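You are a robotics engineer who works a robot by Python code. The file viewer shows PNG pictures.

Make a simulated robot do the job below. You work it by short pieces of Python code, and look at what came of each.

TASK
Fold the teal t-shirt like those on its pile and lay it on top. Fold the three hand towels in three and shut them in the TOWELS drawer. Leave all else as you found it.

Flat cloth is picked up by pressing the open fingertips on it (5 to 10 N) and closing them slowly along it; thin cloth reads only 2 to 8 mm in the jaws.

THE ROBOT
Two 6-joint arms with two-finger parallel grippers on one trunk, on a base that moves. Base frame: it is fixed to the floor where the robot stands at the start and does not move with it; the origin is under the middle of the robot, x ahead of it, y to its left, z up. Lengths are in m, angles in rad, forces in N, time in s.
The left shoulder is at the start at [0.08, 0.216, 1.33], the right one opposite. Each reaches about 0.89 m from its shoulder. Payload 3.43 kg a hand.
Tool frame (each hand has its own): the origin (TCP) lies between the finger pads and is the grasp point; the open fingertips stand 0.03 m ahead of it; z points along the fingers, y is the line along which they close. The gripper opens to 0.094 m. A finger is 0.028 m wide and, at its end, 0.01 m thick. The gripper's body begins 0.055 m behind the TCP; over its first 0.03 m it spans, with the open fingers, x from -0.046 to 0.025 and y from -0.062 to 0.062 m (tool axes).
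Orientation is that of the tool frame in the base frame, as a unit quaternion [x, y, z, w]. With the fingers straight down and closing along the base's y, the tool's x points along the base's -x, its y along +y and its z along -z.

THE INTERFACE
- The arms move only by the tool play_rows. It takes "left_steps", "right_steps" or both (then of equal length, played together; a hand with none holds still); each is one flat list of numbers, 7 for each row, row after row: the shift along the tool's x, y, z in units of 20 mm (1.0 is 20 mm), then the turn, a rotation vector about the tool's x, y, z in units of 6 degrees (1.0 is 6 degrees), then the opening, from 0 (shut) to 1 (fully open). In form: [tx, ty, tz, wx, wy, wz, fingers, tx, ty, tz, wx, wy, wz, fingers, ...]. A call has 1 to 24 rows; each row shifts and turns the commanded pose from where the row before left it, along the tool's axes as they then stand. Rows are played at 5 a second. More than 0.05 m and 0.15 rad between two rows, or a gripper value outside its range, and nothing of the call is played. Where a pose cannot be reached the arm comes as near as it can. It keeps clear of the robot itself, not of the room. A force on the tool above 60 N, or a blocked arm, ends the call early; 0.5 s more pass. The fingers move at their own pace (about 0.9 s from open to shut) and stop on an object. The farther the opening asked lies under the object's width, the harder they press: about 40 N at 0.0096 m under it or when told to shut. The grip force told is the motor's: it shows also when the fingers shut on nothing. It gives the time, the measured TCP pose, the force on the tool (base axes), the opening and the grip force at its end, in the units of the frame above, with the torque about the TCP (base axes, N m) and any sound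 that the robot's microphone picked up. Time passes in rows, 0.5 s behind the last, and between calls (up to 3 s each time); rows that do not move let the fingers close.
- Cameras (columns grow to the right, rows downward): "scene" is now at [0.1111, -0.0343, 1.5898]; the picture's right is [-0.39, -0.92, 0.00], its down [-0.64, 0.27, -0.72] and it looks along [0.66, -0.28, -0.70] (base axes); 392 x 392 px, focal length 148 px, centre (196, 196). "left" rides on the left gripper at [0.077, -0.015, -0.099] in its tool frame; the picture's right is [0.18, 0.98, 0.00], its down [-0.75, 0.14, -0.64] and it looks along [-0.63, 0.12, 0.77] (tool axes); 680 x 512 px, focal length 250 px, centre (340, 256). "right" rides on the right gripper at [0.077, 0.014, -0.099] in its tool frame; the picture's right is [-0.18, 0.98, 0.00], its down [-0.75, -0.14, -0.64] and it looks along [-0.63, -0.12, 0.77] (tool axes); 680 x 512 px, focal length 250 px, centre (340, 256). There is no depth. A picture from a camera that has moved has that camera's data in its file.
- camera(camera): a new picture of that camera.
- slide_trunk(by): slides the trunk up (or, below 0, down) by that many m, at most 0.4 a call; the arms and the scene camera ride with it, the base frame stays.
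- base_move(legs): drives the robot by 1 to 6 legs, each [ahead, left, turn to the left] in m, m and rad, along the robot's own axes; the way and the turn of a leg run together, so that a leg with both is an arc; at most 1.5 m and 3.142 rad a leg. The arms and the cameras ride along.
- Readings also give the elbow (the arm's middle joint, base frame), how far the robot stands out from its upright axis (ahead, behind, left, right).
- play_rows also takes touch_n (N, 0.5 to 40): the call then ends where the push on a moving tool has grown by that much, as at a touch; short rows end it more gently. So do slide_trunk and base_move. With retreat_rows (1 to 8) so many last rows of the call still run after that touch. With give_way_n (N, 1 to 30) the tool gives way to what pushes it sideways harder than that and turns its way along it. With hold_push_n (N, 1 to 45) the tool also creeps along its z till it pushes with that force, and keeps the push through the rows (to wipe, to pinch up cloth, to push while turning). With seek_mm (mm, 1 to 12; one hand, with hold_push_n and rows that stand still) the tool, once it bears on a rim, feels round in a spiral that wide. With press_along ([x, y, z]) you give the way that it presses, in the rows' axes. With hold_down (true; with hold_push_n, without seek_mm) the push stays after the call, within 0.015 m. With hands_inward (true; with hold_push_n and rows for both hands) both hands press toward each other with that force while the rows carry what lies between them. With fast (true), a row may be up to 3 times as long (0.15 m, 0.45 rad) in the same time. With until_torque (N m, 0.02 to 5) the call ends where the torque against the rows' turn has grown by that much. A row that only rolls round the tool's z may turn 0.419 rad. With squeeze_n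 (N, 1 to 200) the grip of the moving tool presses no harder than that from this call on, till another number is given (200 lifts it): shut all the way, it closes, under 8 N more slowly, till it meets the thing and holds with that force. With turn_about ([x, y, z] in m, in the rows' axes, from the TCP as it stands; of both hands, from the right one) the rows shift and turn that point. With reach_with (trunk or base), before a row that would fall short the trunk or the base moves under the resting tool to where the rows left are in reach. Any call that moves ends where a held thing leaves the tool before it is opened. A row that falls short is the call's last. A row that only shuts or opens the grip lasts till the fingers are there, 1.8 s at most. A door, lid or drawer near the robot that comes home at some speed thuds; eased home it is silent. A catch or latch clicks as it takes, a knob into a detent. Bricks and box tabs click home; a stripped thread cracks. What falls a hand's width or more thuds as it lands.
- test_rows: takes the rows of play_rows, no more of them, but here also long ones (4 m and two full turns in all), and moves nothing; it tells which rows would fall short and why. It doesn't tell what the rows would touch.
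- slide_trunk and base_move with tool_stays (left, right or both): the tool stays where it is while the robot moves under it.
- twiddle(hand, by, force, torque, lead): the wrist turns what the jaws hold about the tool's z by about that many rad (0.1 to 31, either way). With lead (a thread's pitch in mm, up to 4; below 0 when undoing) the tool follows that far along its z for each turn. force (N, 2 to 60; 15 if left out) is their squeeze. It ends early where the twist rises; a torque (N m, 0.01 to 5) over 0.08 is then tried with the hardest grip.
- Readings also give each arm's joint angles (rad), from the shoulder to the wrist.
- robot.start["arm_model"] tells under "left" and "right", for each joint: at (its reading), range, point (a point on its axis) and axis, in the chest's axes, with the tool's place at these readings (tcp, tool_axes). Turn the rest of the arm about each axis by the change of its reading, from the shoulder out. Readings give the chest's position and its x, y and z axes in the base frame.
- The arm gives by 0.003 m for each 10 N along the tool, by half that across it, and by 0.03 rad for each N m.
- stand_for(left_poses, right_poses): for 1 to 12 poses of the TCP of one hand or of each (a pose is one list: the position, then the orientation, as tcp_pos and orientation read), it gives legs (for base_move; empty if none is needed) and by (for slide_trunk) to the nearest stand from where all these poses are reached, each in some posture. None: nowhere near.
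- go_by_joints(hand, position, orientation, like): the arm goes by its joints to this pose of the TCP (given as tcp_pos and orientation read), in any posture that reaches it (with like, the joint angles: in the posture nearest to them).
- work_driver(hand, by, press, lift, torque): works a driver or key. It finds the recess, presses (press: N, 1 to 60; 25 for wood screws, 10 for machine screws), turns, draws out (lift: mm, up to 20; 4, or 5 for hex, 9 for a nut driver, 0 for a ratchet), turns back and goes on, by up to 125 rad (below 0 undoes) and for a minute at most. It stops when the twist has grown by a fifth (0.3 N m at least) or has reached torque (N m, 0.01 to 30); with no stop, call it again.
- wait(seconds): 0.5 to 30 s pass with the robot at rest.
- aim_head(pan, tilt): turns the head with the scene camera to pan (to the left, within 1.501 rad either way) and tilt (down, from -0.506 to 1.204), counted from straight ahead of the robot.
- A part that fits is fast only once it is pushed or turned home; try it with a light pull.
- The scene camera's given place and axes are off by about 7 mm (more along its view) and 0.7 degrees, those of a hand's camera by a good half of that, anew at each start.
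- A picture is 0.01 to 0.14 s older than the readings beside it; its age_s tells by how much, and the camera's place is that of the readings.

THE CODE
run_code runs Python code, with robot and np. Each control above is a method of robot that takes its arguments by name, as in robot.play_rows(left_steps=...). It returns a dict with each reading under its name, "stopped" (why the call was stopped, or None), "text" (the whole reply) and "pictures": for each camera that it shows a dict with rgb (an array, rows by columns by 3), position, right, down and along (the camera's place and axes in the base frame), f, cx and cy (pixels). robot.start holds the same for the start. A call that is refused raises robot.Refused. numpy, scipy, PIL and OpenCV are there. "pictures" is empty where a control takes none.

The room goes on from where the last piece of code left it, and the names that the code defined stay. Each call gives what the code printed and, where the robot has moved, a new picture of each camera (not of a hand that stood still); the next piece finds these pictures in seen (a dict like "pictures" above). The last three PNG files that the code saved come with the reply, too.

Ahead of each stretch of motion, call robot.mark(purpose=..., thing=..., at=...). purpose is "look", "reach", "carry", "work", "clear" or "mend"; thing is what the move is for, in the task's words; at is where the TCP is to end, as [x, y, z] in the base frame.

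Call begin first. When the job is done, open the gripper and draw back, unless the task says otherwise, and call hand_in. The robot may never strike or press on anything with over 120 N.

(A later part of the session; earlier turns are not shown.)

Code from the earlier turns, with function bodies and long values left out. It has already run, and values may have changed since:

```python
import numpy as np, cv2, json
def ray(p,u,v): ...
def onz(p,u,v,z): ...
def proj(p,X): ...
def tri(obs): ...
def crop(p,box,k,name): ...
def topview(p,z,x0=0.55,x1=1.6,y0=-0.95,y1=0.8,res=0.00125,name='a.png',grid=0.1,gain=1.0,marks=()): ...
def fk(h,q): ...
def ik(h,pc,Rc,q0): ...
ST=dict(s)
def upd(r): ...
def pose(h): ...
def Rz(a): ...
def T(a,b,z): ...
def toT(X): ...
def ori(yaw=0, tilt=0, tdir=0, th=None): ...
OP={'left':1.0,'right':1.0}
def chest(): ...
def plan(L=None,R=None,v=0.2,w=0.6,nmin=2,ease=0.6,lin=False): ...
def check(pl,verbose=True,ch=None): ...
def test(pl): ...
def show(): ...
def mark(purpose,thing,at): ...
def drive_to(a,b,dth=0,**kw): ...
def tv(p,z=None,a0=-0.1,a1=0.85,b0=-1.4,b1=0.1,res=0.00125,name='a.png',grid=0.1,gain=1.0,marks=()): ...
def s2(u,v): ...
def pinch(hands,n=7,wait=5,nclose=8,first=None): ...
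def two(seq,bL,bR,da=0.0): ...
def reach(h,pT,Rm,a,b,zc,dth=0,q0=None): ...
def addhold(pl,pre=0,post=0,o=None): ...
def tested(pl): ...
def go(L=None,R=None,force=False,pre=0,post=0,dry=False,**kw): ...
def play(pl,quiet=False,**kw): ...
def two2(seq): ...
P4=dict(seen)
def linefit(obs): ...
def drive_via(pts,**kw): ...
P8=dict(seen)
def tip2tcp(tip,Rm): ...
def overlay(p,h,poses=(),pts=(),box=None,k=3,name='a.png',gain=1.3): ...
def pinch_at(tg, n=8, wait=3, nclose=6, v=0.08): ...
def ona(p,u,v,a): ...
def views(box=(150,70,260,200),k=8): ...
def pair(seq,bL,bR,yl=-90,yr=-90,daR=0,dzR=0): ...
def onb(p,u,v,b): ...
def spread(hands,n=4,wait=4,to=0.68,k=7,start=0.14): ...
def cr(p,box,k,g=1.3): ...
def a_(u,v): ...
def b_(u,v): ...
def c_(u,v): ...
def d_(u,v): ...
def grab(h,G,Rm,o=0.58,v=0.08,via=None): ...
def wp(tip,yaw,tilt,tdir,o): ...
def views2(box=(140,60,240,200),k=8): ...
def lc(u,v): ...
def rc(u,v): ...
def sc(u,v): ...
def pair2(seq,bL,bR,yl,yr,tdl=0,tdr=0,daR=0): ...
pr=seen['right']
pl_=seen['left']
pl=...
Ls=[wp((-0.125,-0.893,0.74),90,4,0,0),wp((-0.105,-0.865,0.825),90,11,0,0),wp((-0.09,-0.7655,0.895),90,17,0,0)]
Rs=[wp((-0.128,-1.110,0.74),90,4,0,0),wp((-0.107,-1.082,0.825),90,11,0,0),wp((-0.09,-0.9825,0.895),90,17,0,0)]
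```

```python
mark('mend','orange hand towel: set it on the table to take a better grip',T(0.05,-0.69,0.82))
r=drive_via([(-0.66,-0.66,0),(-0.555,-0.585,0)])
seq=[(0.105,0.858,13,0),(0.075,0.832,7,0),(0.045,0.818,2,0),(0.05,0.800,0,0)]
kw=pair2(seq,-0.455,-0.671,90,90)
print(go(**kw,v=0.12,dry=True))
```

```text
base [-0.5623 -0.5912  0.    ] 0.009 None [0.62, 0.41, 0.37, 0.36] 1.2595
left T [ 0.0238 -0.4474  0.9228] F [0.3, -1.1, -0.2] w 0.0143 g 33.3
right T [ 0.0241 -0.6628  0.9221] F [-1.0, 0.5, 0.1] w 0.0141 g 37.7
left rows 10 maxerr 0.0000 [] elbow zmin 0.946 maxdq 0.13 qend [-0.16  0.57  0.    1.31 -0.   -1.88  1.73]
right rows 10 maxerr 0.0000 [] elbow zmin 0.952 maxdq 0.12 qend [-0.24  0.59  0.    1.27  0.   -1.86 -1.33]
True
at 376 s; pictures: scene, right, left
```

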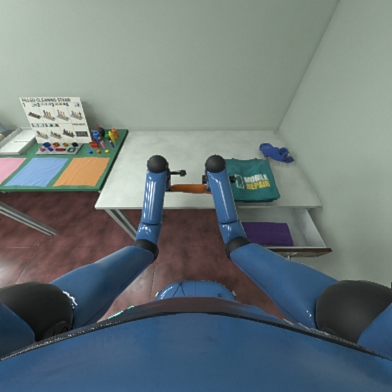

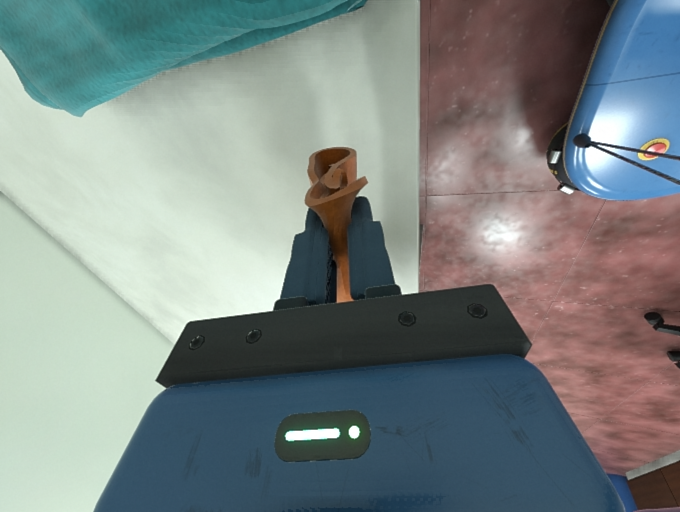

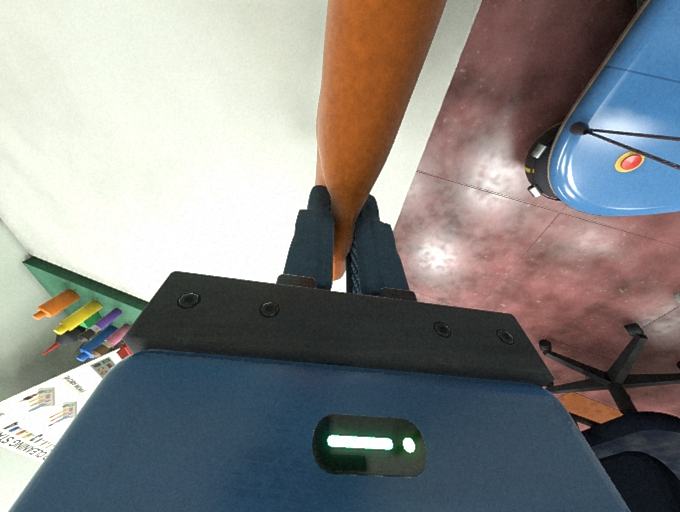

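```python
seq=[(0.10,0.858,13,0),(0.075,0.832,7,0),(0.048,0.816,2,0),(0.052,0.797,0,0),(0.052,0.797,0,0.5),(0.06,0.825,1,0.5),(0.09,0.83,2,0.5)]
kw=pair2(seq,-0.448,-0.664,90,90)
r=go(**kw,v=0.12)
```

```text
left rows 14 maxerr 0.0000 [] elbow zmin 0.946 maxdq 0.13 qend [-0.14  0.68  0.    1.21 -0.01 -1.85  1.7 ]
right rows 14 maxerr 0.0000 [] elbow zmin 0.952 maxdq 0.13 qend [-0.24  0.71  0.    1.14 -0.01 -1.82 -1.33]
left T [ 0.0888 -0.4482  0.8601] F [0.1, 0.2, -0.4] w 0.0473 g 0.0
right T [ 0.089  -0.664   0.8605] F [-2.6, -1.9, -0.3] w 0.0469 g 0.0
at 379 s; pictures: scene, right, left
```

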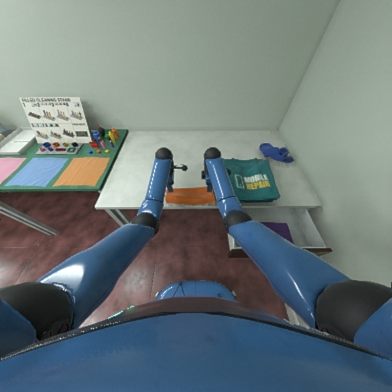

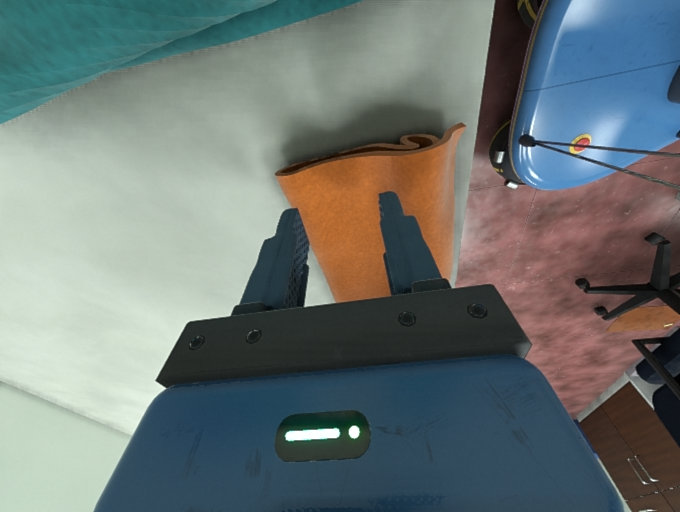

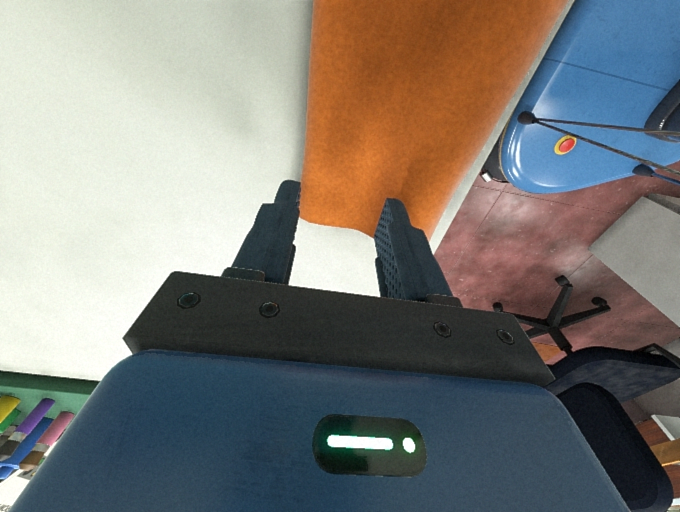

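```python
P26=dict(seen)
pr=seen['right'];pl_=seen['left']
cr(pr,(260,110,480,220),5,1.5).save('a.png')
cr(pl_,(270,150,470,270),5,1.3).save('b.png')
for nm,(u,v) in dict(far=(276,174),far2=(335,300),hem=(464,125),fold=(440,139),S=(402,141),hem2=(455,250)).items():
    print('R',nm,toT(onz(pr,u,v,0.790)))
for nm,(u,v) in dict(farL=(301,218),farT=(313,0),nearT=(568,0),nearL=(430,238)).items():
    print('L',nm,toT(onz(pl_,u,v,0.788)))
```

```text
R far [ 0.1329 -0.6811  0.79  ]
R far2 [ 0.1191 -0.5417  0.79  ]
R hem [ 0.0087 -0.69    0.79  ]
R fold [ 0.0225 -0.6844  0.79  ]
R S [ 0.0459 -0.6874  0.79  ]
R hem2 [ 0.0043 -0.5904  0.79  ]
L farL [ 0.1167 -0.4164  0.788 ]
L farT [ 0.1214 -0.5406  0.788 ]
L nearT [ 0.0013 -0.5626  0.788 ]
L nearL [ 0.0087 -0.4189  0.788 ]
at 379 s; pictures: a.png, b.png
```

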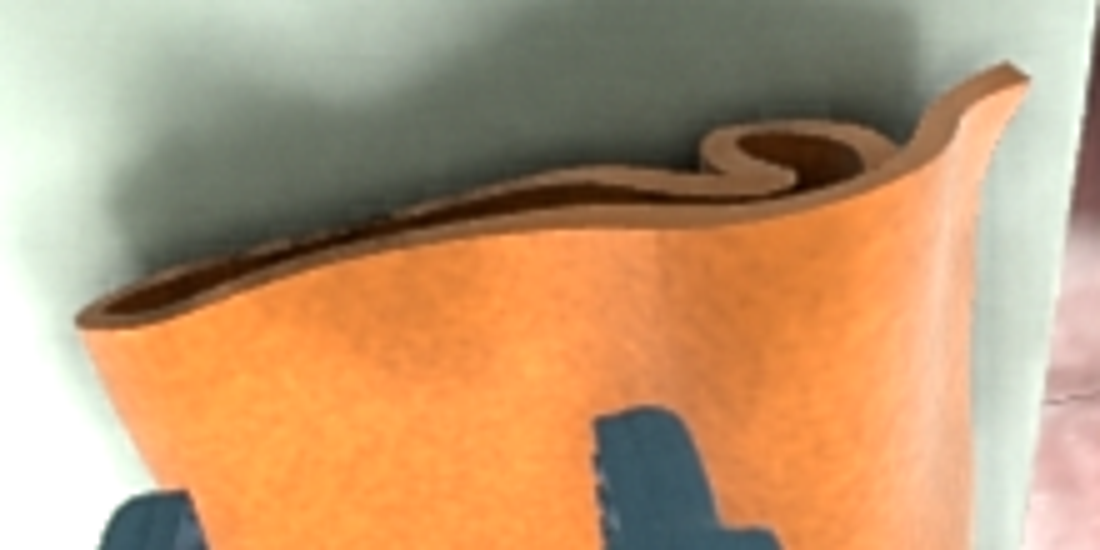

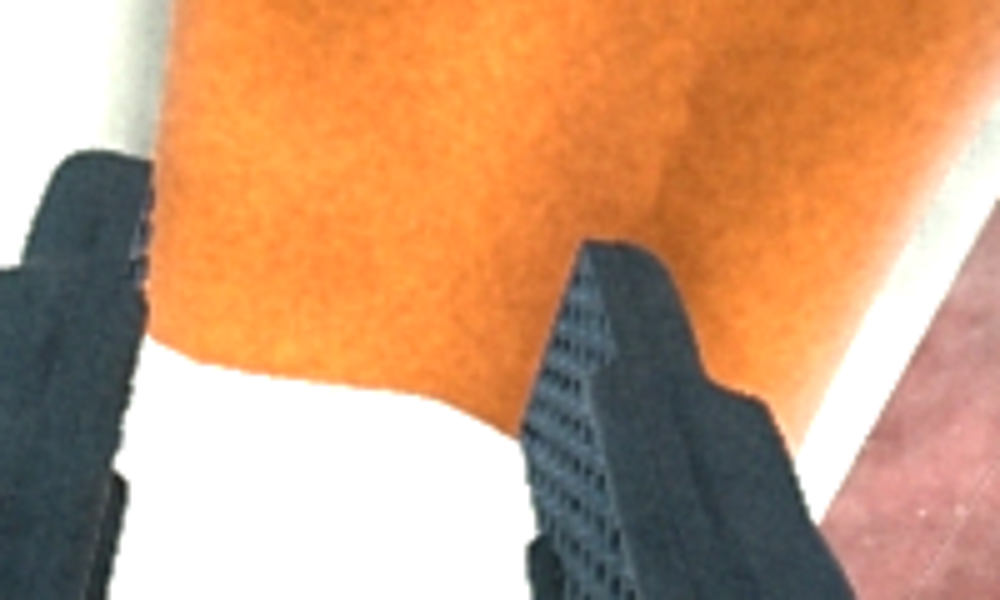

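```python
Rm=ori(90,0,0)
tl=tip2tcp((0.078,-0.445,0.800),Rm);tr=tip2tcp((0.086,-0.659,0.800),Rm)
mark('mend','orange hand towel: pinch it near its far fold',tr-[0,0,0.012])
r=go(L=[(tl,Rm,0.47)],R=[(tr,Rm,0.47)],v=0.08,ease=0.3)
if r and not r['stopped']: r=pinch(['left','right'],n=9,wait=4,nclose=7)
```

```text
left rows 4 maxerr 0.0000 [] elbow zmin 0.994 maxdq 0.01 qend [-0.13  0.65  0.    1.16 -0.   -1.82  1.7 ]
right rows 4 maxerr 0.0000 [] elbow zmin 1.011 maxdq 0.03 qend [-0.24  0.72  0.    1.04  0.   -1.76 -1.32]
left T [ 0.0777 -0.4448  0.8303] F [0.0, -1.0, 1.2] w 0.0442 g 0.1
right T [ 0.086  -0.659   0.8297] F [0.8, -1.2, 1.6] w 0.044 g 0.0
['stopped in row 8 (left hand): the held thing left the tool; the commanded pose is now the measured one']
STOPPED stopped in row 8 (left hand): the held thing left the tool; the commanded pose is now the measured one
left T [ 0.0774 -0.4447  0.8224] F [0.6, -0.5, 2.6] w 0.0185 g 4.9
right T [ 0.0852 -0.6584  0.8218] F [-2.1, -1.9, 4.8] w 0.0191 g 2.6
at 385 s; pictures: scene, right, left
```

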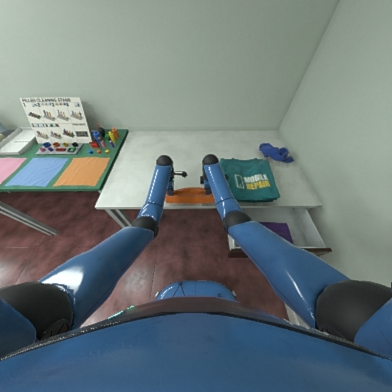

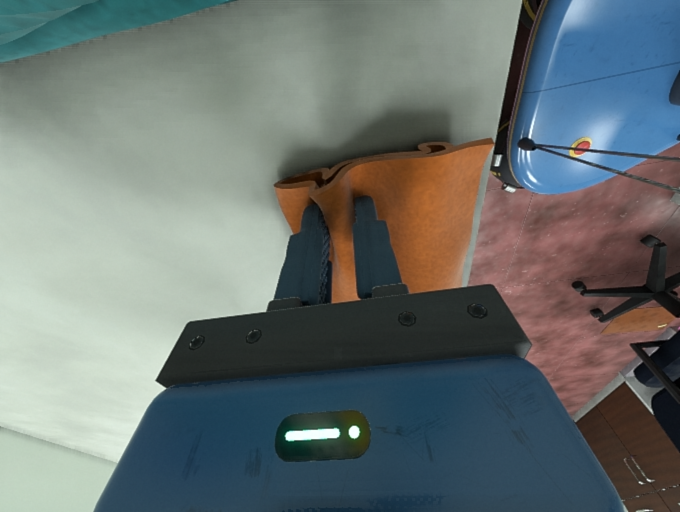

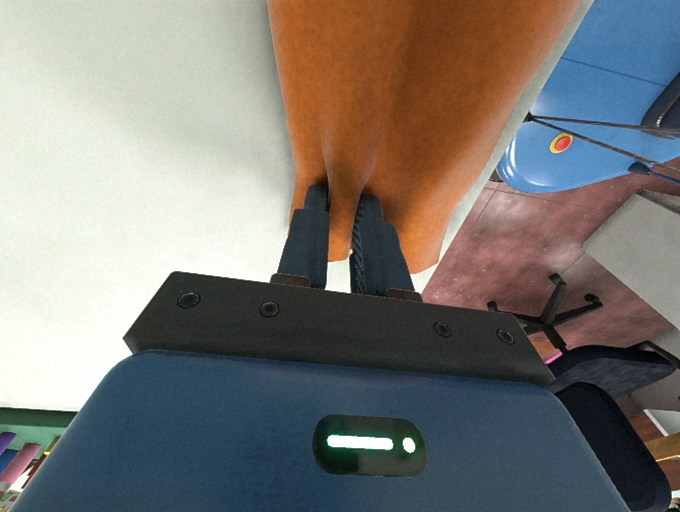

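```python
pl={h:dict(rows=np.array([[0,0,0,0,0,0,o] for o in [0.13,0.06,0,0,0]],float)) for h in('left','right')}
r=play(pl,hold_push_n=8)
```

```text
left T [ 0.0779 -0.4448  0.8209] F [-0.3, -0.5, 8.5] w 0.013 g 40.2
right T [ 0.0856 -0.6582  0.8209] F [-1.7, -1.7, 8.4] w 0.0112 g 39.2
at 388 s; pictures: scene, right, left
```

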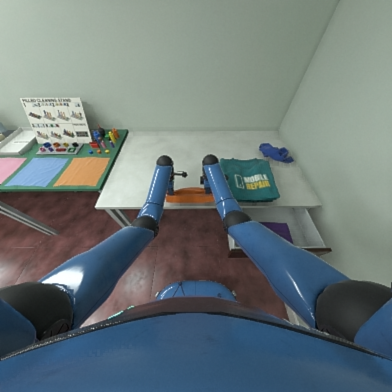

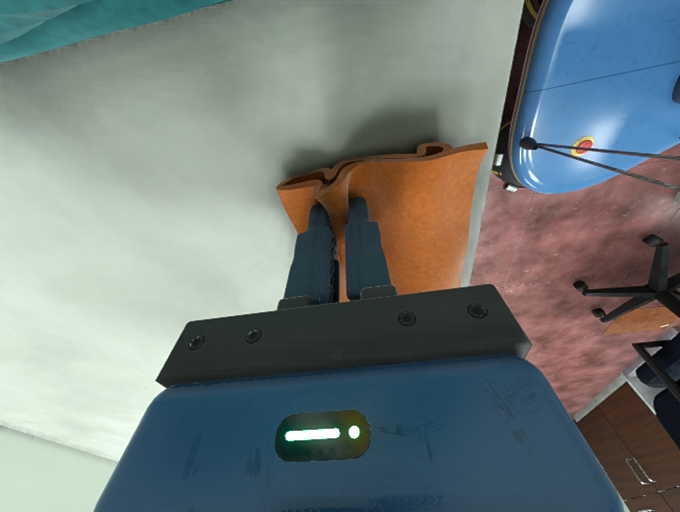

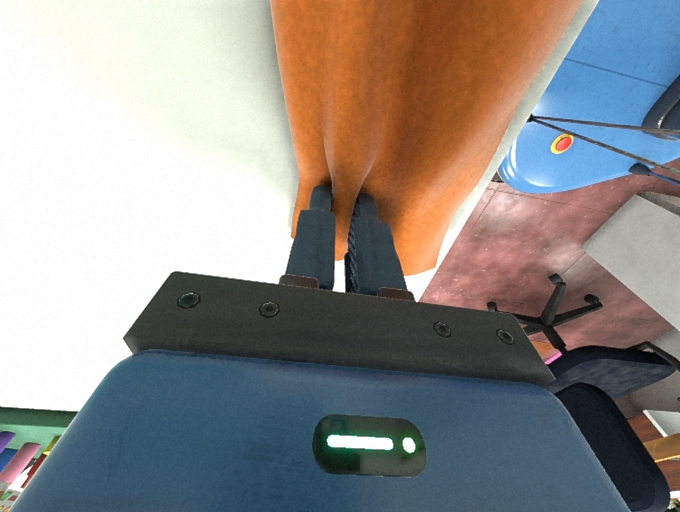

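```python
Ls=[wp((0.072,-0.445,0.84),90,5,0,0),wp((0.035,-0.445,0.905),90,15,0,0)]
Rs=[wp((0.077,-0.659,0.84),90,5,0,0),wp((0.035,-0.660,0.905),90,15,0,0)]
mark('mend','orange hand towel: lift it so that the pleat falls out',Rs[-1][0])
r=go(L=Ls,R=Rs,v=0.15)
P27={c:robot.camera(camera=c)['pictures'][c] for c in('right','scene')}
cr(P27['right'],(270,100,430,260),6,1.5).save('a.png')
```

```text
left rows 7 maxerr 0.0014 [] elbow zmin 0.955 maxdq 0.14 qend [-0.16  0.47  0.    1.8  -0.05 -2.01  1.71]
right rows 7 maxerr 0.0000 [] elbow zmin 0.962 maxdq 0.15 qend [-0.3   0.51  0.    1.74 -0.08 -2.   -1.31]
left T [ 0.0275 -0.4443  0.9292] F [1.1, -2.4, -0.4] w 0.0121 g 39.6
right T [ 0.0277 -0.6605  0.93  ] F [-1.2, 2.2, -2.5] w 0.011 g 39.9
at 390 s; pictures: scene, right, left, a.png
```

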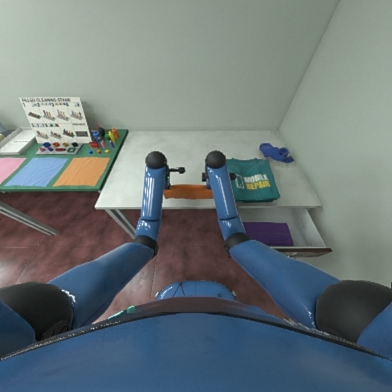

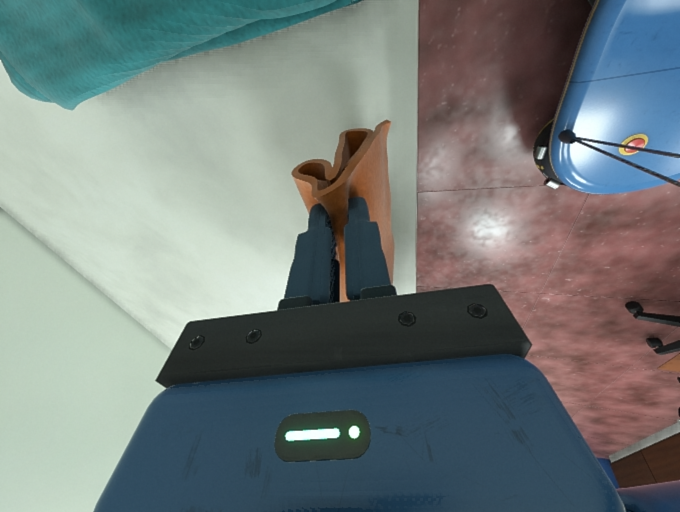

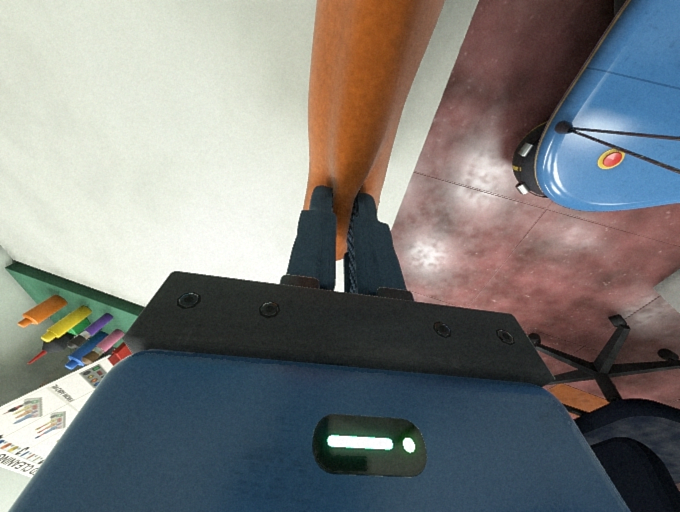

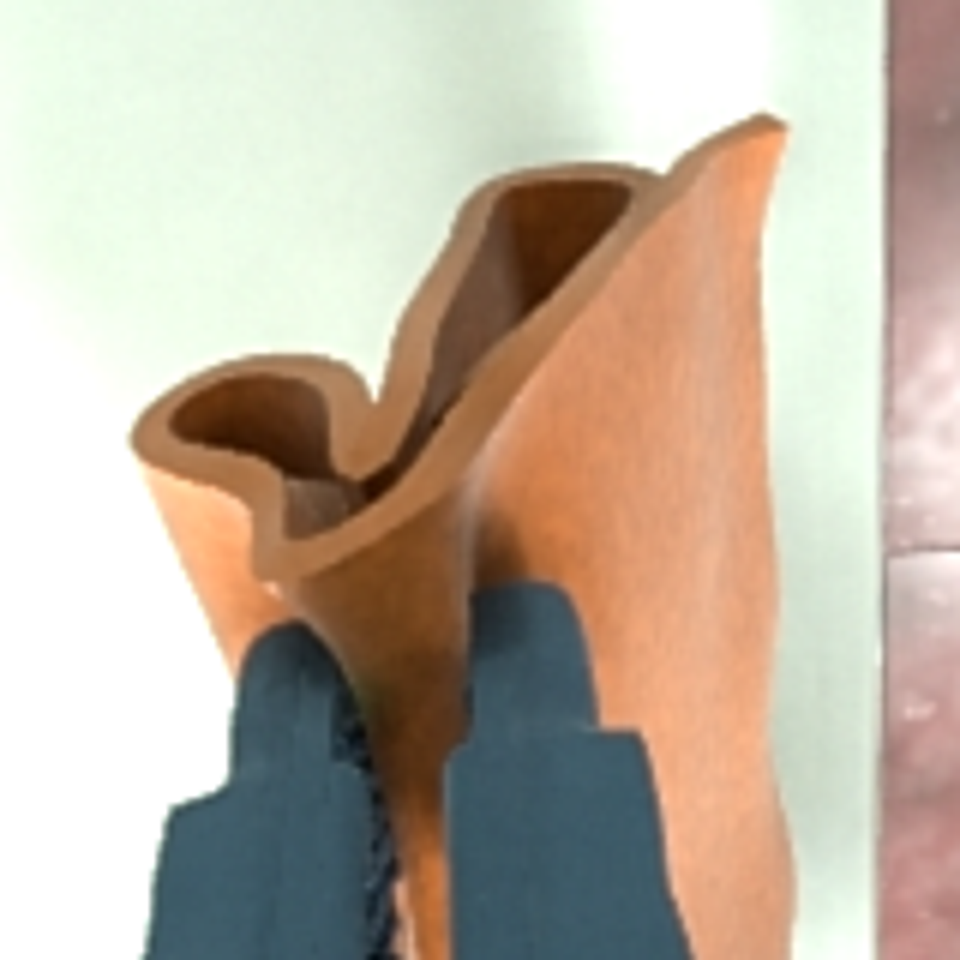

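```python
mark('carry','orange hand towel into the TOWELS drawer',T(-0.095,-0.98,0.93))
r=drive_via([(-0.675,-0.65,0),(-0.685,-0.91,0)])
P28={c:robot.camera(camera=c)['pictures'][c] for c in('right','left')}
tv(P28['right'],0.668,-0.3,0.05,-1.3,-0.75,0.0007,'a.png',0.05,1.4)
tv(P28['left'],0.668,-0.3,0.05,-1.3,-0.75,0.0007,'b.png',0.05,1.4)
```

```text
base [-0.6905 -0.897   0.    ] -0.01 None [0.62, 0.36, 0.32, 0.36] 1.2595
left T [-0.096  -0.759   0.9286] F [0.5, -0.7, -0.4] w 0.0121 g 40.0
right T [-0.098  -0.9746  0.9301] F [-2.1, -0.1, -0.9] w 0.011 g 39.8
at 393 s; pictures: scene, right, left, a.png, b.png
```

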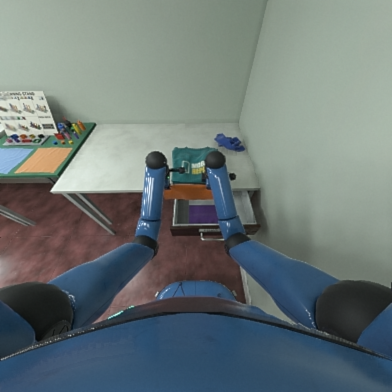

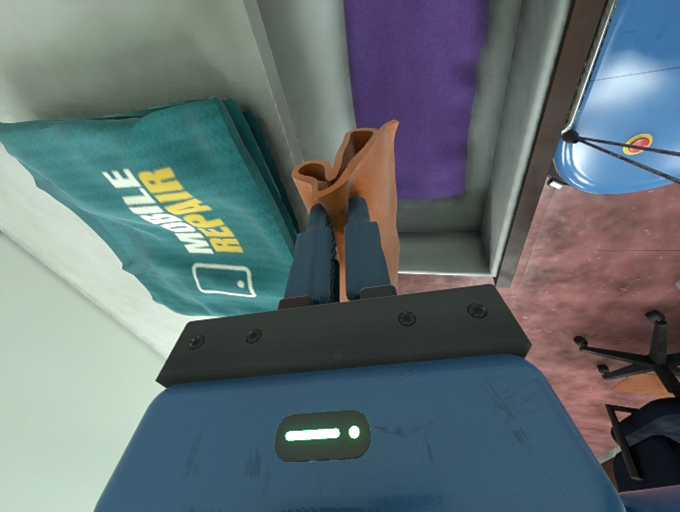

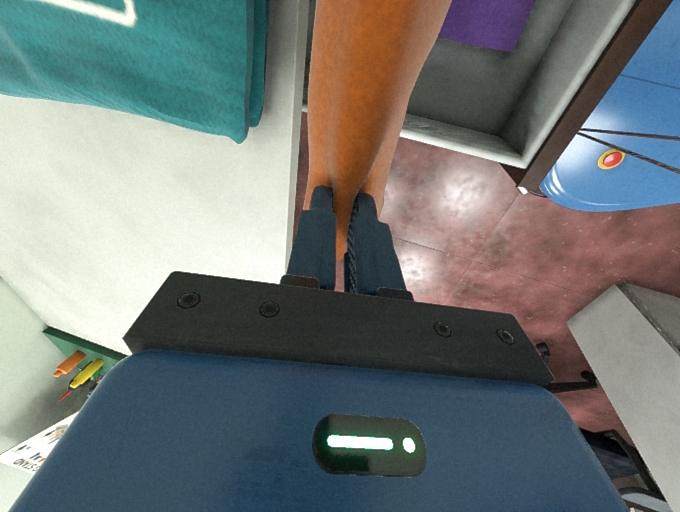

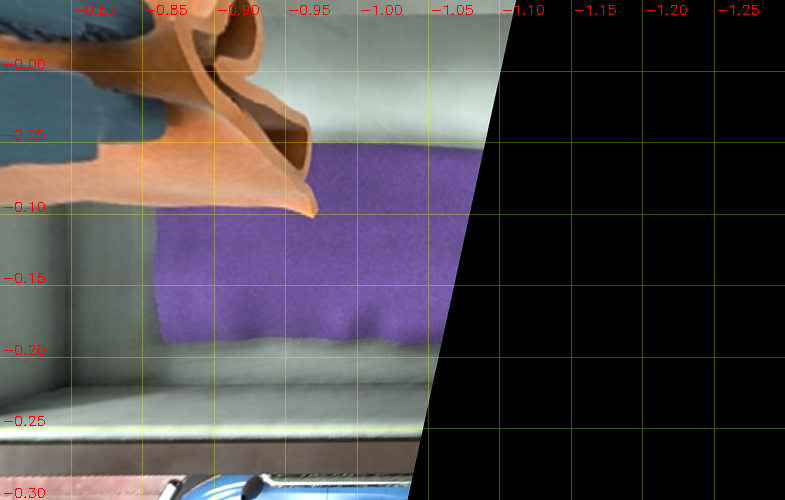

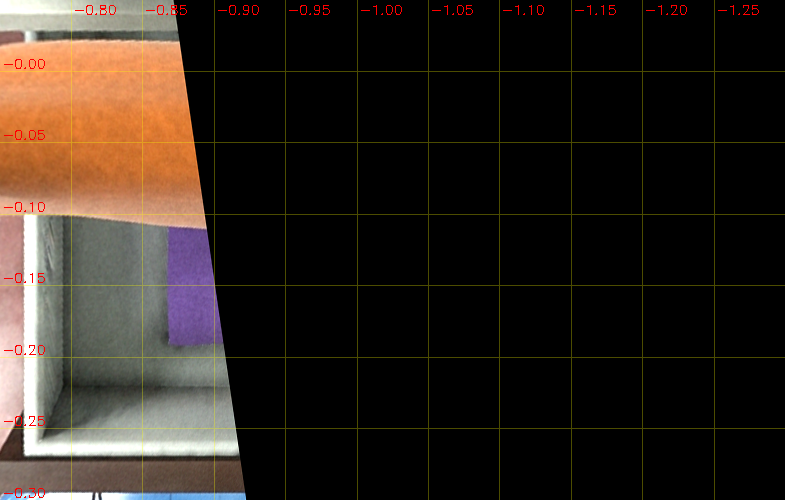

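```python
seq=[(-0.14,0.81,16,0),(-0.158,0.752,11,0),(-0.125,0.722,5,0),(-0.090,0.708,2,0),(-0.096,0.689,0,0)]
kw=pair2(seq,-0.893,-1.108,90,90,daR=-0.006)
mark('carry','orange hand towel into the TOWELS drawer',kw['R'][-1][0])
r=go(**kw,v=0.12)
```

```text
left rows 17 maxerr 0.0000 [] elbow zmin 0.924 maxdq 0.18 qend [-0.39  0.61  0.    0.88 -0.   -1.5   1.96]
right rows 17 maxerr 0.0000 [] elbow zmin 0.907 maxdq 0.15 qend [-0.01  0.44  0.    1.17  0.   -1.61 -1.56]
left T [-0.0956 -0.895   0.7189] F [0.9, 0.5, -0.2] w 0.0117 g 38.6
right T [-0.1024 -1.1093  0.7186] F [-0.6, -0.7, 2.8] w 0.0108 g 39.9
at 398 s; pictures: scene, right, left
```

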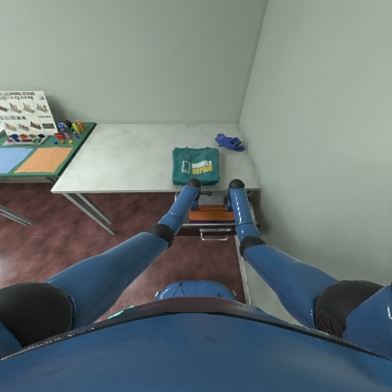

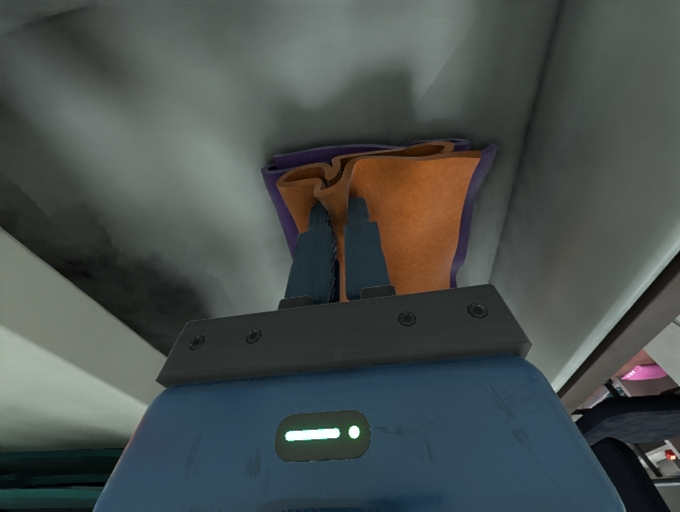

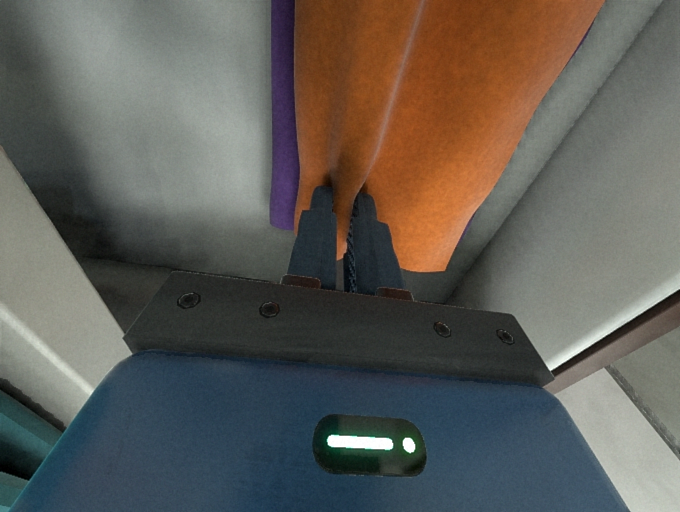

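```python
mark('work','smooth the orange hand towel flat',pose('right')[0]-[0,0,0.009])
r=spread(['left','right'],n=4,wait=6,to=0.52,k=6)
```

```text
left T [-0.0961 -0.8947  0.7116] F [1.2, 0.0, 1.6] w 0.0484 g 0.1
right T [-0.1019 -1.1091  0.7156] F [-0.3, -1.6, 2.3] w 0.0486 g 0.0
at 401 s; pictures: scene, right, left
```

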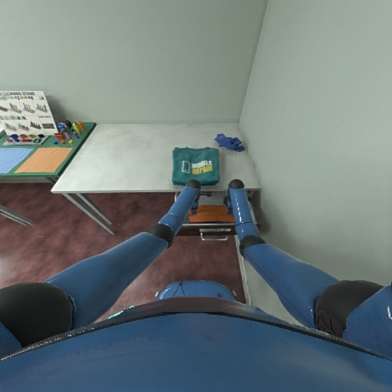

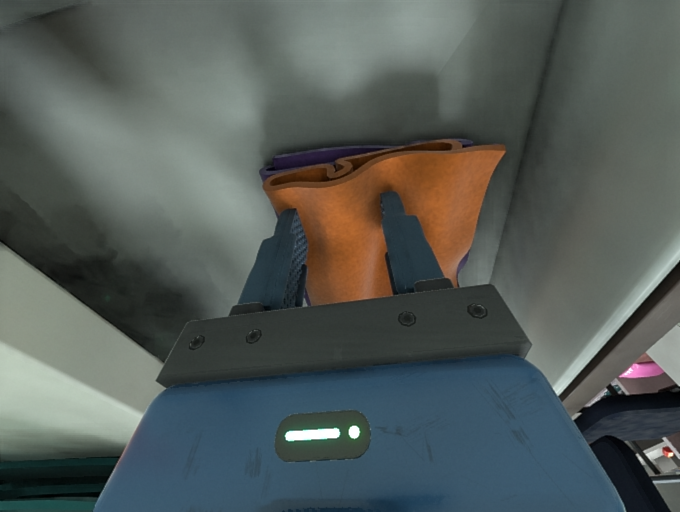

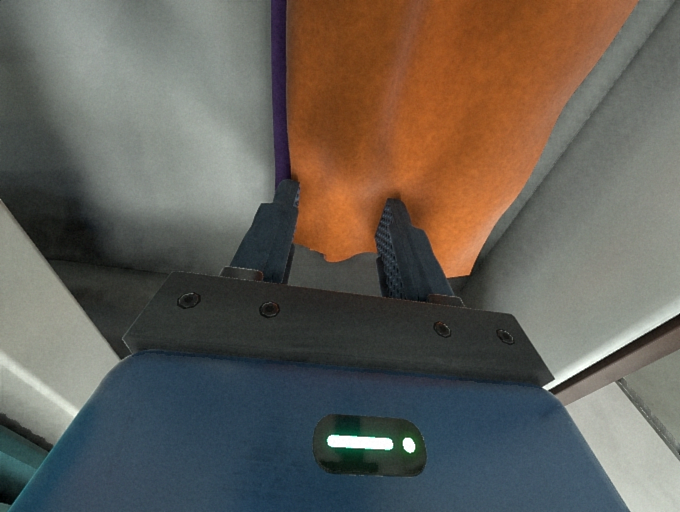

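```python
P29=dict(seen)
pr=seen['right'];pl_=seen['left']
cr(pr,(250,120,520,240),4,1.6).save('a.png')
cr(pl_,(260,160,500,290),4,1.5).save('b.png')
for nm,(u,v) in dict(far=(263,184),hem=(504,149),fold=(462,146),S=(338,168),hem2=(457,280)).items():
    print('R',nm,toT(onz(pr,u,v,0.680)))
for nm,(u,v) in dict(farL=(294,243),farM=(290,150),farT=(288,0),nearT=(636,0),nearM=(535,170),nearL=(470,275)).items():
    print('L',nm,toT(onz(pl_,u,v,0.678)))
```

```text
R far [-0.0629 -1.1343  0.68  ]
R hem [-0.1931 -1.1287  0.68  ]
R fold [-0.1714 -1.1343  0.68  ]
R S [-0.1064 -1.1352  0.68  ]
R hem2 [-0.1795 -1.0326  0.68  ]
L farL [-0.0701 -0.8671  0.678 ]
L farM [-0.0639 -0.9272  0.678 ]
L farT [-0.0599 -0.9819  0.678 ]
L nearT [-0.1885 -1.0061  0.678 ]
L nearM [-0.195  -0.9415  0.678 ]
L nearL [-0.2011 -0.862   0.678 ]
at 401 s; pictures: a.png, b.png
```

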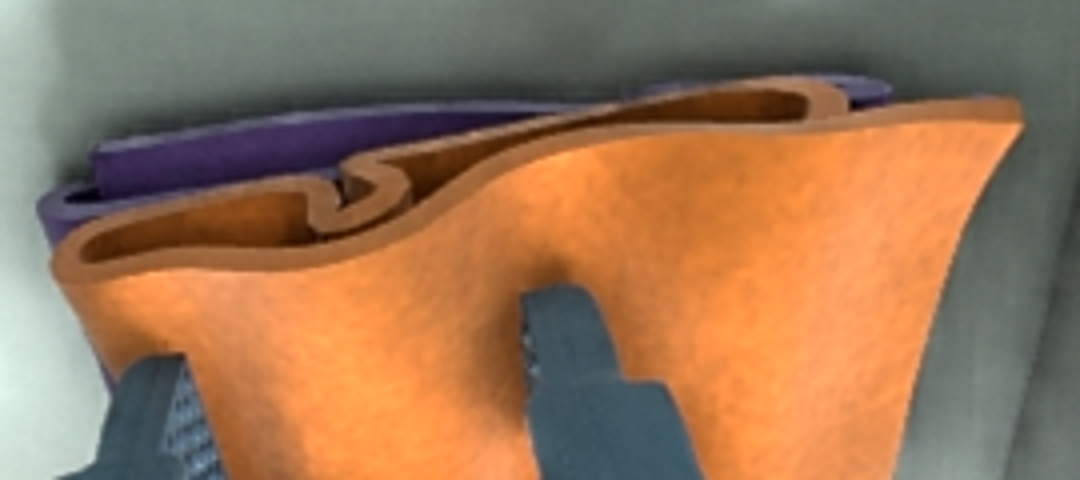

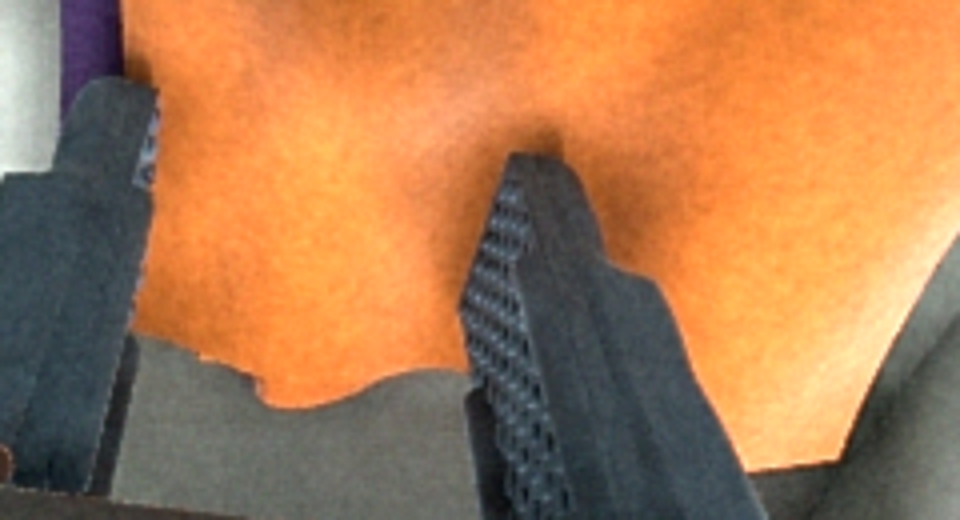

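```python
for nm,P in (('a',P4),('b',P8)):
    p=P['right'];print(toT(p['position']))
    uv=[proj(p,T(a,b,0.79)) for a in(0.33,0.58) for b in(-1.05,-1.31)]
    uv=np.array(uv)[:,:2];box=(int(uv[:,0].min()-10),int(uv[:,1].min()-20),int(uv[:,0].max()+10),int(uv[:,1].max()+10));print(box)
    k=max(2,int(900/max(box[2]-box[0],box[3]-box[1])))
    cr(p,box,k,1.6).save(nm+'.png');print(k)
```

```text
[ 0.0147 -0.9489  1.1158]
(438, 46, 599, 255)
4
[ 0.3063 -0.9439  1.025 ]
(95, 58, 390, 300)
3
at 401 s; pictures: a.png, b.png
```

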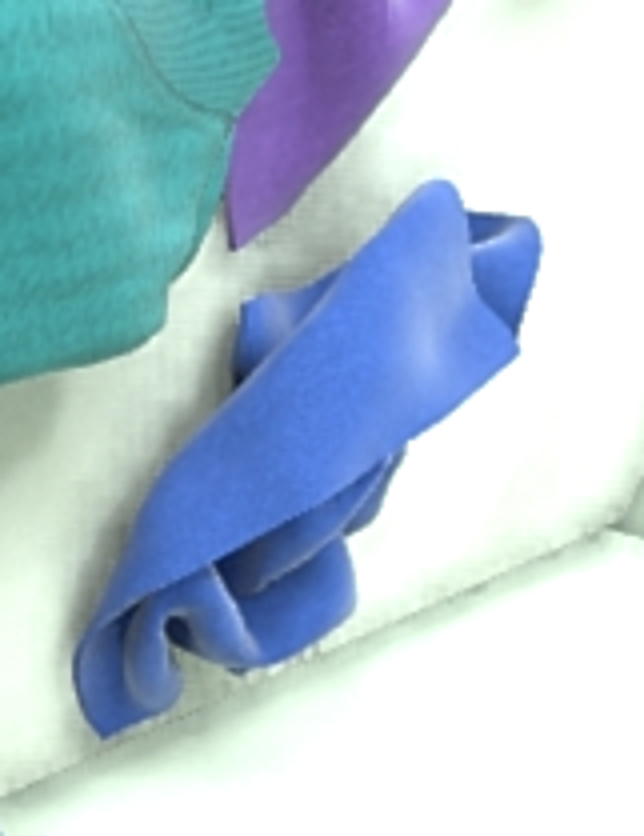

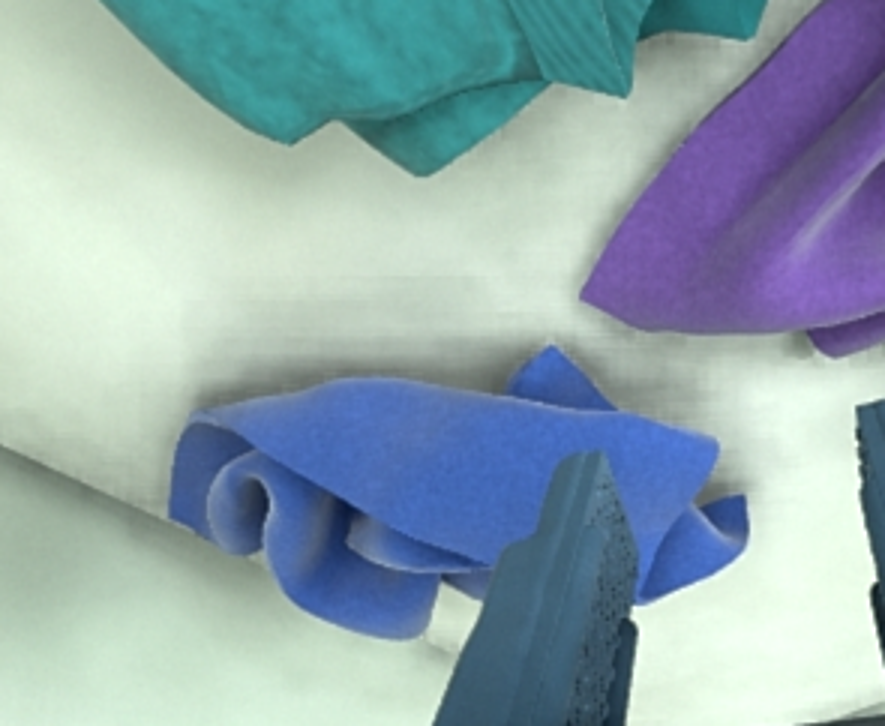

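```python
pa=P4['right'];pb=P8['right']
A=lambda u,v:(pa,438+u/4,46+v/4);B=lambda u,v:(pb,95+u/3,58+v/3)
for nm,x in dict(C3=[A(242,301),B(552,346)],C2=[A(103,738),B(170,517)],top=[A(445,182),B(716,442)],C4=[A(533,217),B(746,495)]).items():
    r=tri(x);print(nm,r)
for nm,(u,v) in dict(tip=(552,346),e1=(507,392),e2=(615,408)).items(): print(nm,toT(onz(*B(u,v),0.785)))
for nm,(u,v) in dict(tip=(242,301),e1=(233,385),e2=(340,268)).items(): print(nm,toT(onz(*A(u,v),0.785)))
for t in (5,10,15,20,25):
    for yaw in (-50,):
        Rm=ori(yaw,t,-35);tc=toT(tip2tcp((0.43,-1.105,0.783),Rm))
        print(t,yaw,reach('right',tc,Rm,-0.26,-0.54,1.26))
tv(pb,0.785,0.3,0.62,-1.33,-1.0,0.0004,'a.png',0.05,1.5)
```

```text
C3 (array([ 1.2991, -0.4146,  0.7764]), [array([0.4, 0.8]), array([ 0.6, -1.1])])
C2 (array([ 1.2924, -0.6214,  0.7821]), [array([0.5, 0.5]), array([ 0.3, -1.1])])
top (array([ 1.3493, -0.3715,  0.8059]), [array([-0.2, -0.5]), array([-0.4,  0.6])])
C4 (array([ 1.3738, -0.376 ,  0.8219]), [array([-2.4, -5.8]), array([-4.4,  6.6])])
tip [ 0.4157 -1.0905  0.785 ]
e1 [ 0.4199 -1.12    0.785 ]
e2 [ 0.4517 -1.0922  0.785 ]
tip [ 0.4075 -1.089   0.785 ]
e1 [ 0.412  -1.1232  0.785 ]
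e2 [ 0.4593 -1.0894  0.785 ]
5 -50 (array([ 0.52,  1.11,  0.  ,  0.22, -0.01, -1.14,  0.36]), np.float64(0.0301), array([ 0.38, -0.38, -0.13]))
10 -50 (array([ 0.51,  1.11,  0.  ,  0.22, -0.02, -1.09,  0.36]), np.float64(0.0171), array([ 0.38, -0.38, -0.13]))
15 -50 (array([ 0.51,  1.1 ,  0.  ,  0.22, -0.03, -1.04,  0.37]), np.float64(0.0043), array([ 0.38, -0.38, -0.13]))
20 -50 (array([ 0.51,  0.92,  0.  ,  0.56, -0.04, -1.13,  0.37]), np.float64(0.0), array([ 0.35, -0.37, -0.19]))
25 -50 (array([ 0.51,  0.81,  0.  ,  0.76, -0.05, -1.13,  0.38]), np.float64(0.0), array([ 0.33, -0.35, -0.22]))
at 401 s; pictures: a.png
```

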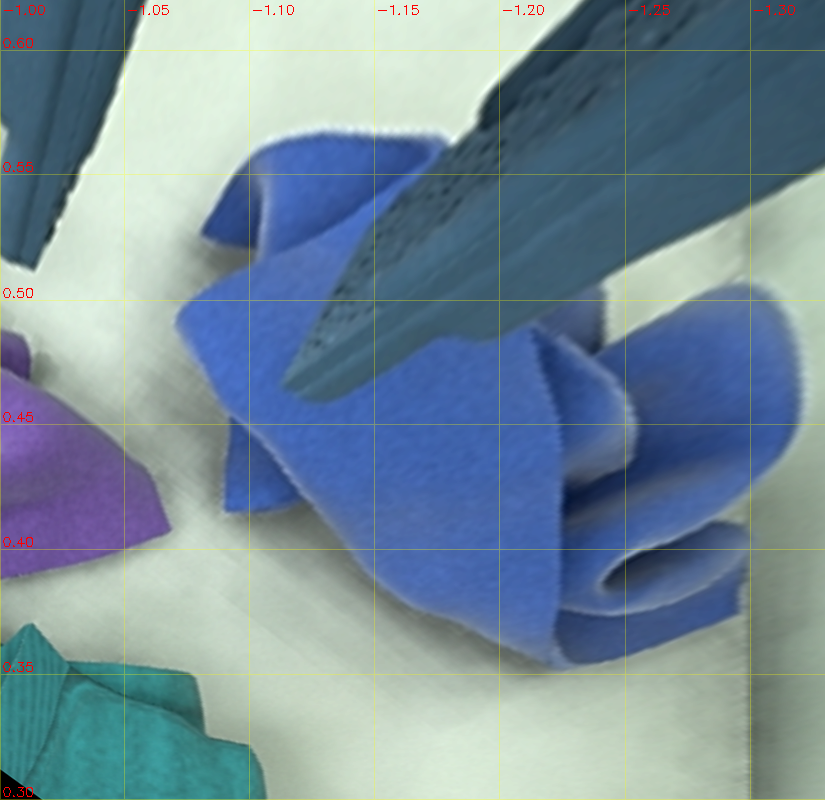

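```python
print([j['range'] for j in robot.start['arm_model']['right']['joints']] if 'joints' in robot.start['arm_model']['right'] else robot.start['arm_model']['right'])
Ls=[wp((-0.10,-0.895,0.74),90,2,0,0.52),wp((-0.115,-0.885,0.85),90,14,0,0.5),wp((-0.10,-0.82,0.95),90,32,0,0.45)]
Rs=[wp((-0.105,-1.109,0.74),90,2,0,0.52),wp((-0.118,-1.109,0.85),90,14,0,0.5),wp((-0.09,-1.109,0.95),90,28,0,0.45)]
mark('clear','orange hand towel',Rs[-1][0])
r=go(L=Ls,R=Rs,v=0.2)
P30={c:robot.camera(camera=c)['pictures'][c] for c in('right','left','scene')}
tv(P30['right'],0.678,-0.3,0.05,-1.3,-0.75,0.0007,'a.png',0.05,1.4)
tv(P30['left'],0.678,-0.3,0.05,-1.3,-0.75,0.0007,'b.png',0.05,1.4)
```

```text
{'at': [0.55397, -0.04276, 0.0, 1.98845, 0.0, -1.94482, -0.55292], 'range': [[-1.8675, 1.8675], [-1.15192, 2.16421], [0.0, 0.0], [0.03491, 2.56563], [-2.86234, 2.86234], [-2.00713, 2.00713], [-3.00197, 3.00197]], 'point': [[0.0798, -0.2155, 0.1021], [0.0798, -0.2156, 0.0002], [0.0758, -0.2131, -0.1084], [0.0981, -0.2269, -0.3635], [0.19, -0.2837, -0.3607], [0.3609, -0.3894, -0.2816], [0.361, -0.3895, -0.3516]], 'axis': [[0.0002, -0.0001, -1.0], [-0.526, -0.8505, 0.0], [0.0, 0.0, 0.0], [-0.526, -0.8505, 0.0], [0.7914, -0.4895, 0.3663], [-0.526, -0.8505, 0.0], [0.0008, -0.0005, -1.0]], 'slides': [False, False, False, False, False, False, False], 'tcp': [0.3611, -0.3895, -0.4866], 'tool_axes': [[-1.0, 0.001, -0.0008], [0.001, 1.0, -0.0005], [0.0008, -0.0005, -1.0]]}
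left rows 10 maxerr 0.0000 [] elbow zmin 0.936 maxdq 0.19 qend [-0.34  0.38  0.    2.04 -0.19 -1.88  1.81]
right rows 10 maxerr 0.0000 [] elbow zmin 0.929 maxdq 0.17 qend [-0.02  0.4   0.    2.04 -0.01 -1.95 -1.56]
left T [-0.1146 -0.8199  0.975 ] F [0.6, -0.7, -0.4] w 0.0425 g 0.0
right T [-0.1052 -1.1093  0.9768] F [-3.7, 1.1, -1.8] w 0.0429 g 0.2
at 404 s; pictures: scene, right, left, a.png, b.png
```

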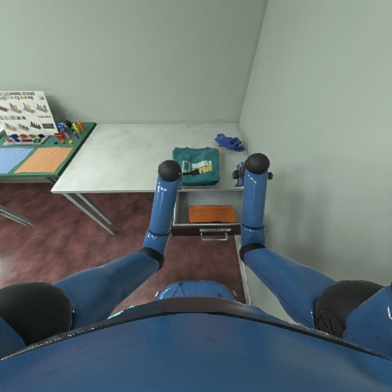

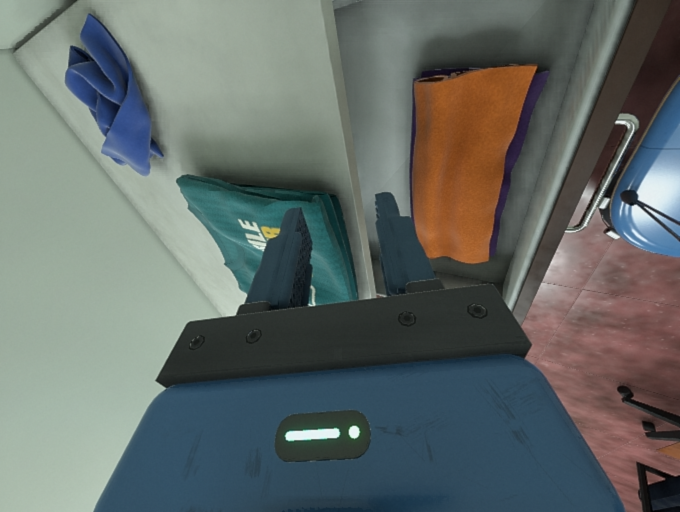

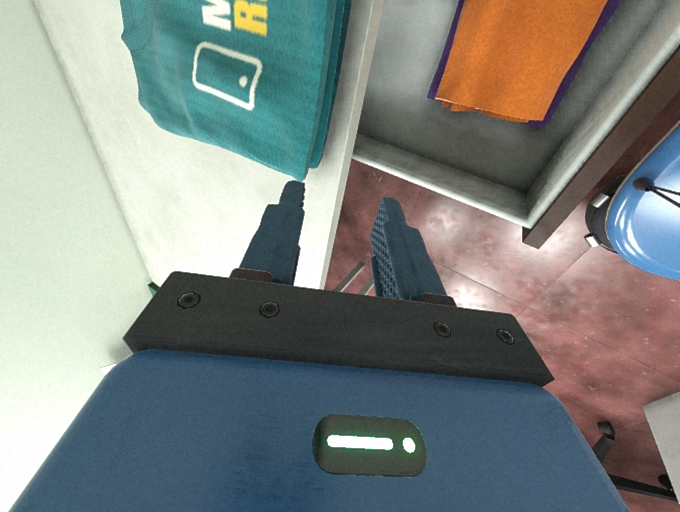

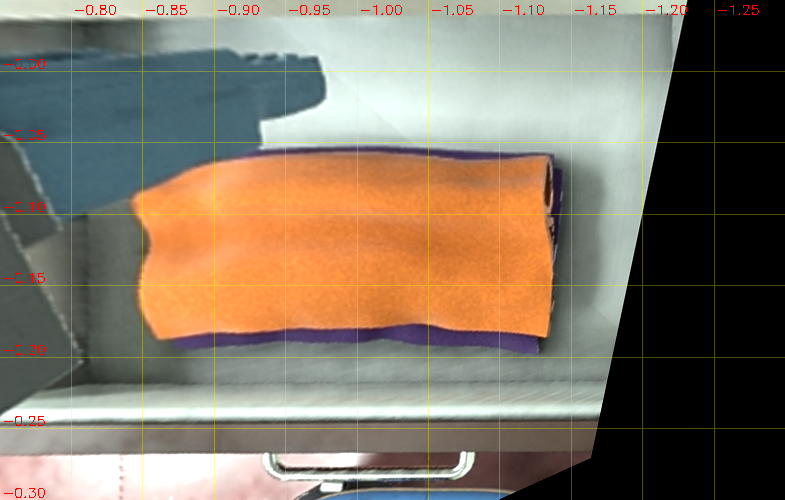

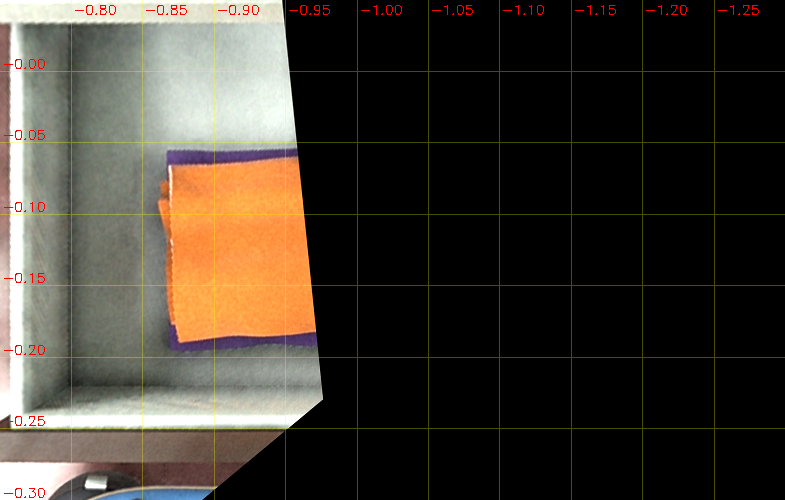

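```python
cr(P30['right'],(50,5,190,185),5,1.6).save('a.png')
mark('reach','blue hand towel',T(0.33,-0.75,0.98))
r=drive_via([(-0.56,-0.61,0),(-0.26,-0.54,0)])
P31={c:robot.camera(camera=c)['pictures'][c] for c in('right','left','scene')}
cr(P31['scene'],(270,140,350,220),10,1.5).save('b.png')
```

```text
base [-0.2551 -0.5417  0.    ] -0.004 None [0.63, 0.39, 0.34, 0.36] 1.2596
left T [ 0.3161 -0.4662  0.9742] F [0.5, 0.0, -1.0] w 0.0425 g 0.1
right T [ 0.3255 -0.7553  0.976 ] F [-2.4, 0.5, -0.8] w 0.0429 g 0.2
at 409 s; pictures: scene, right, left, a.png, b.png
```

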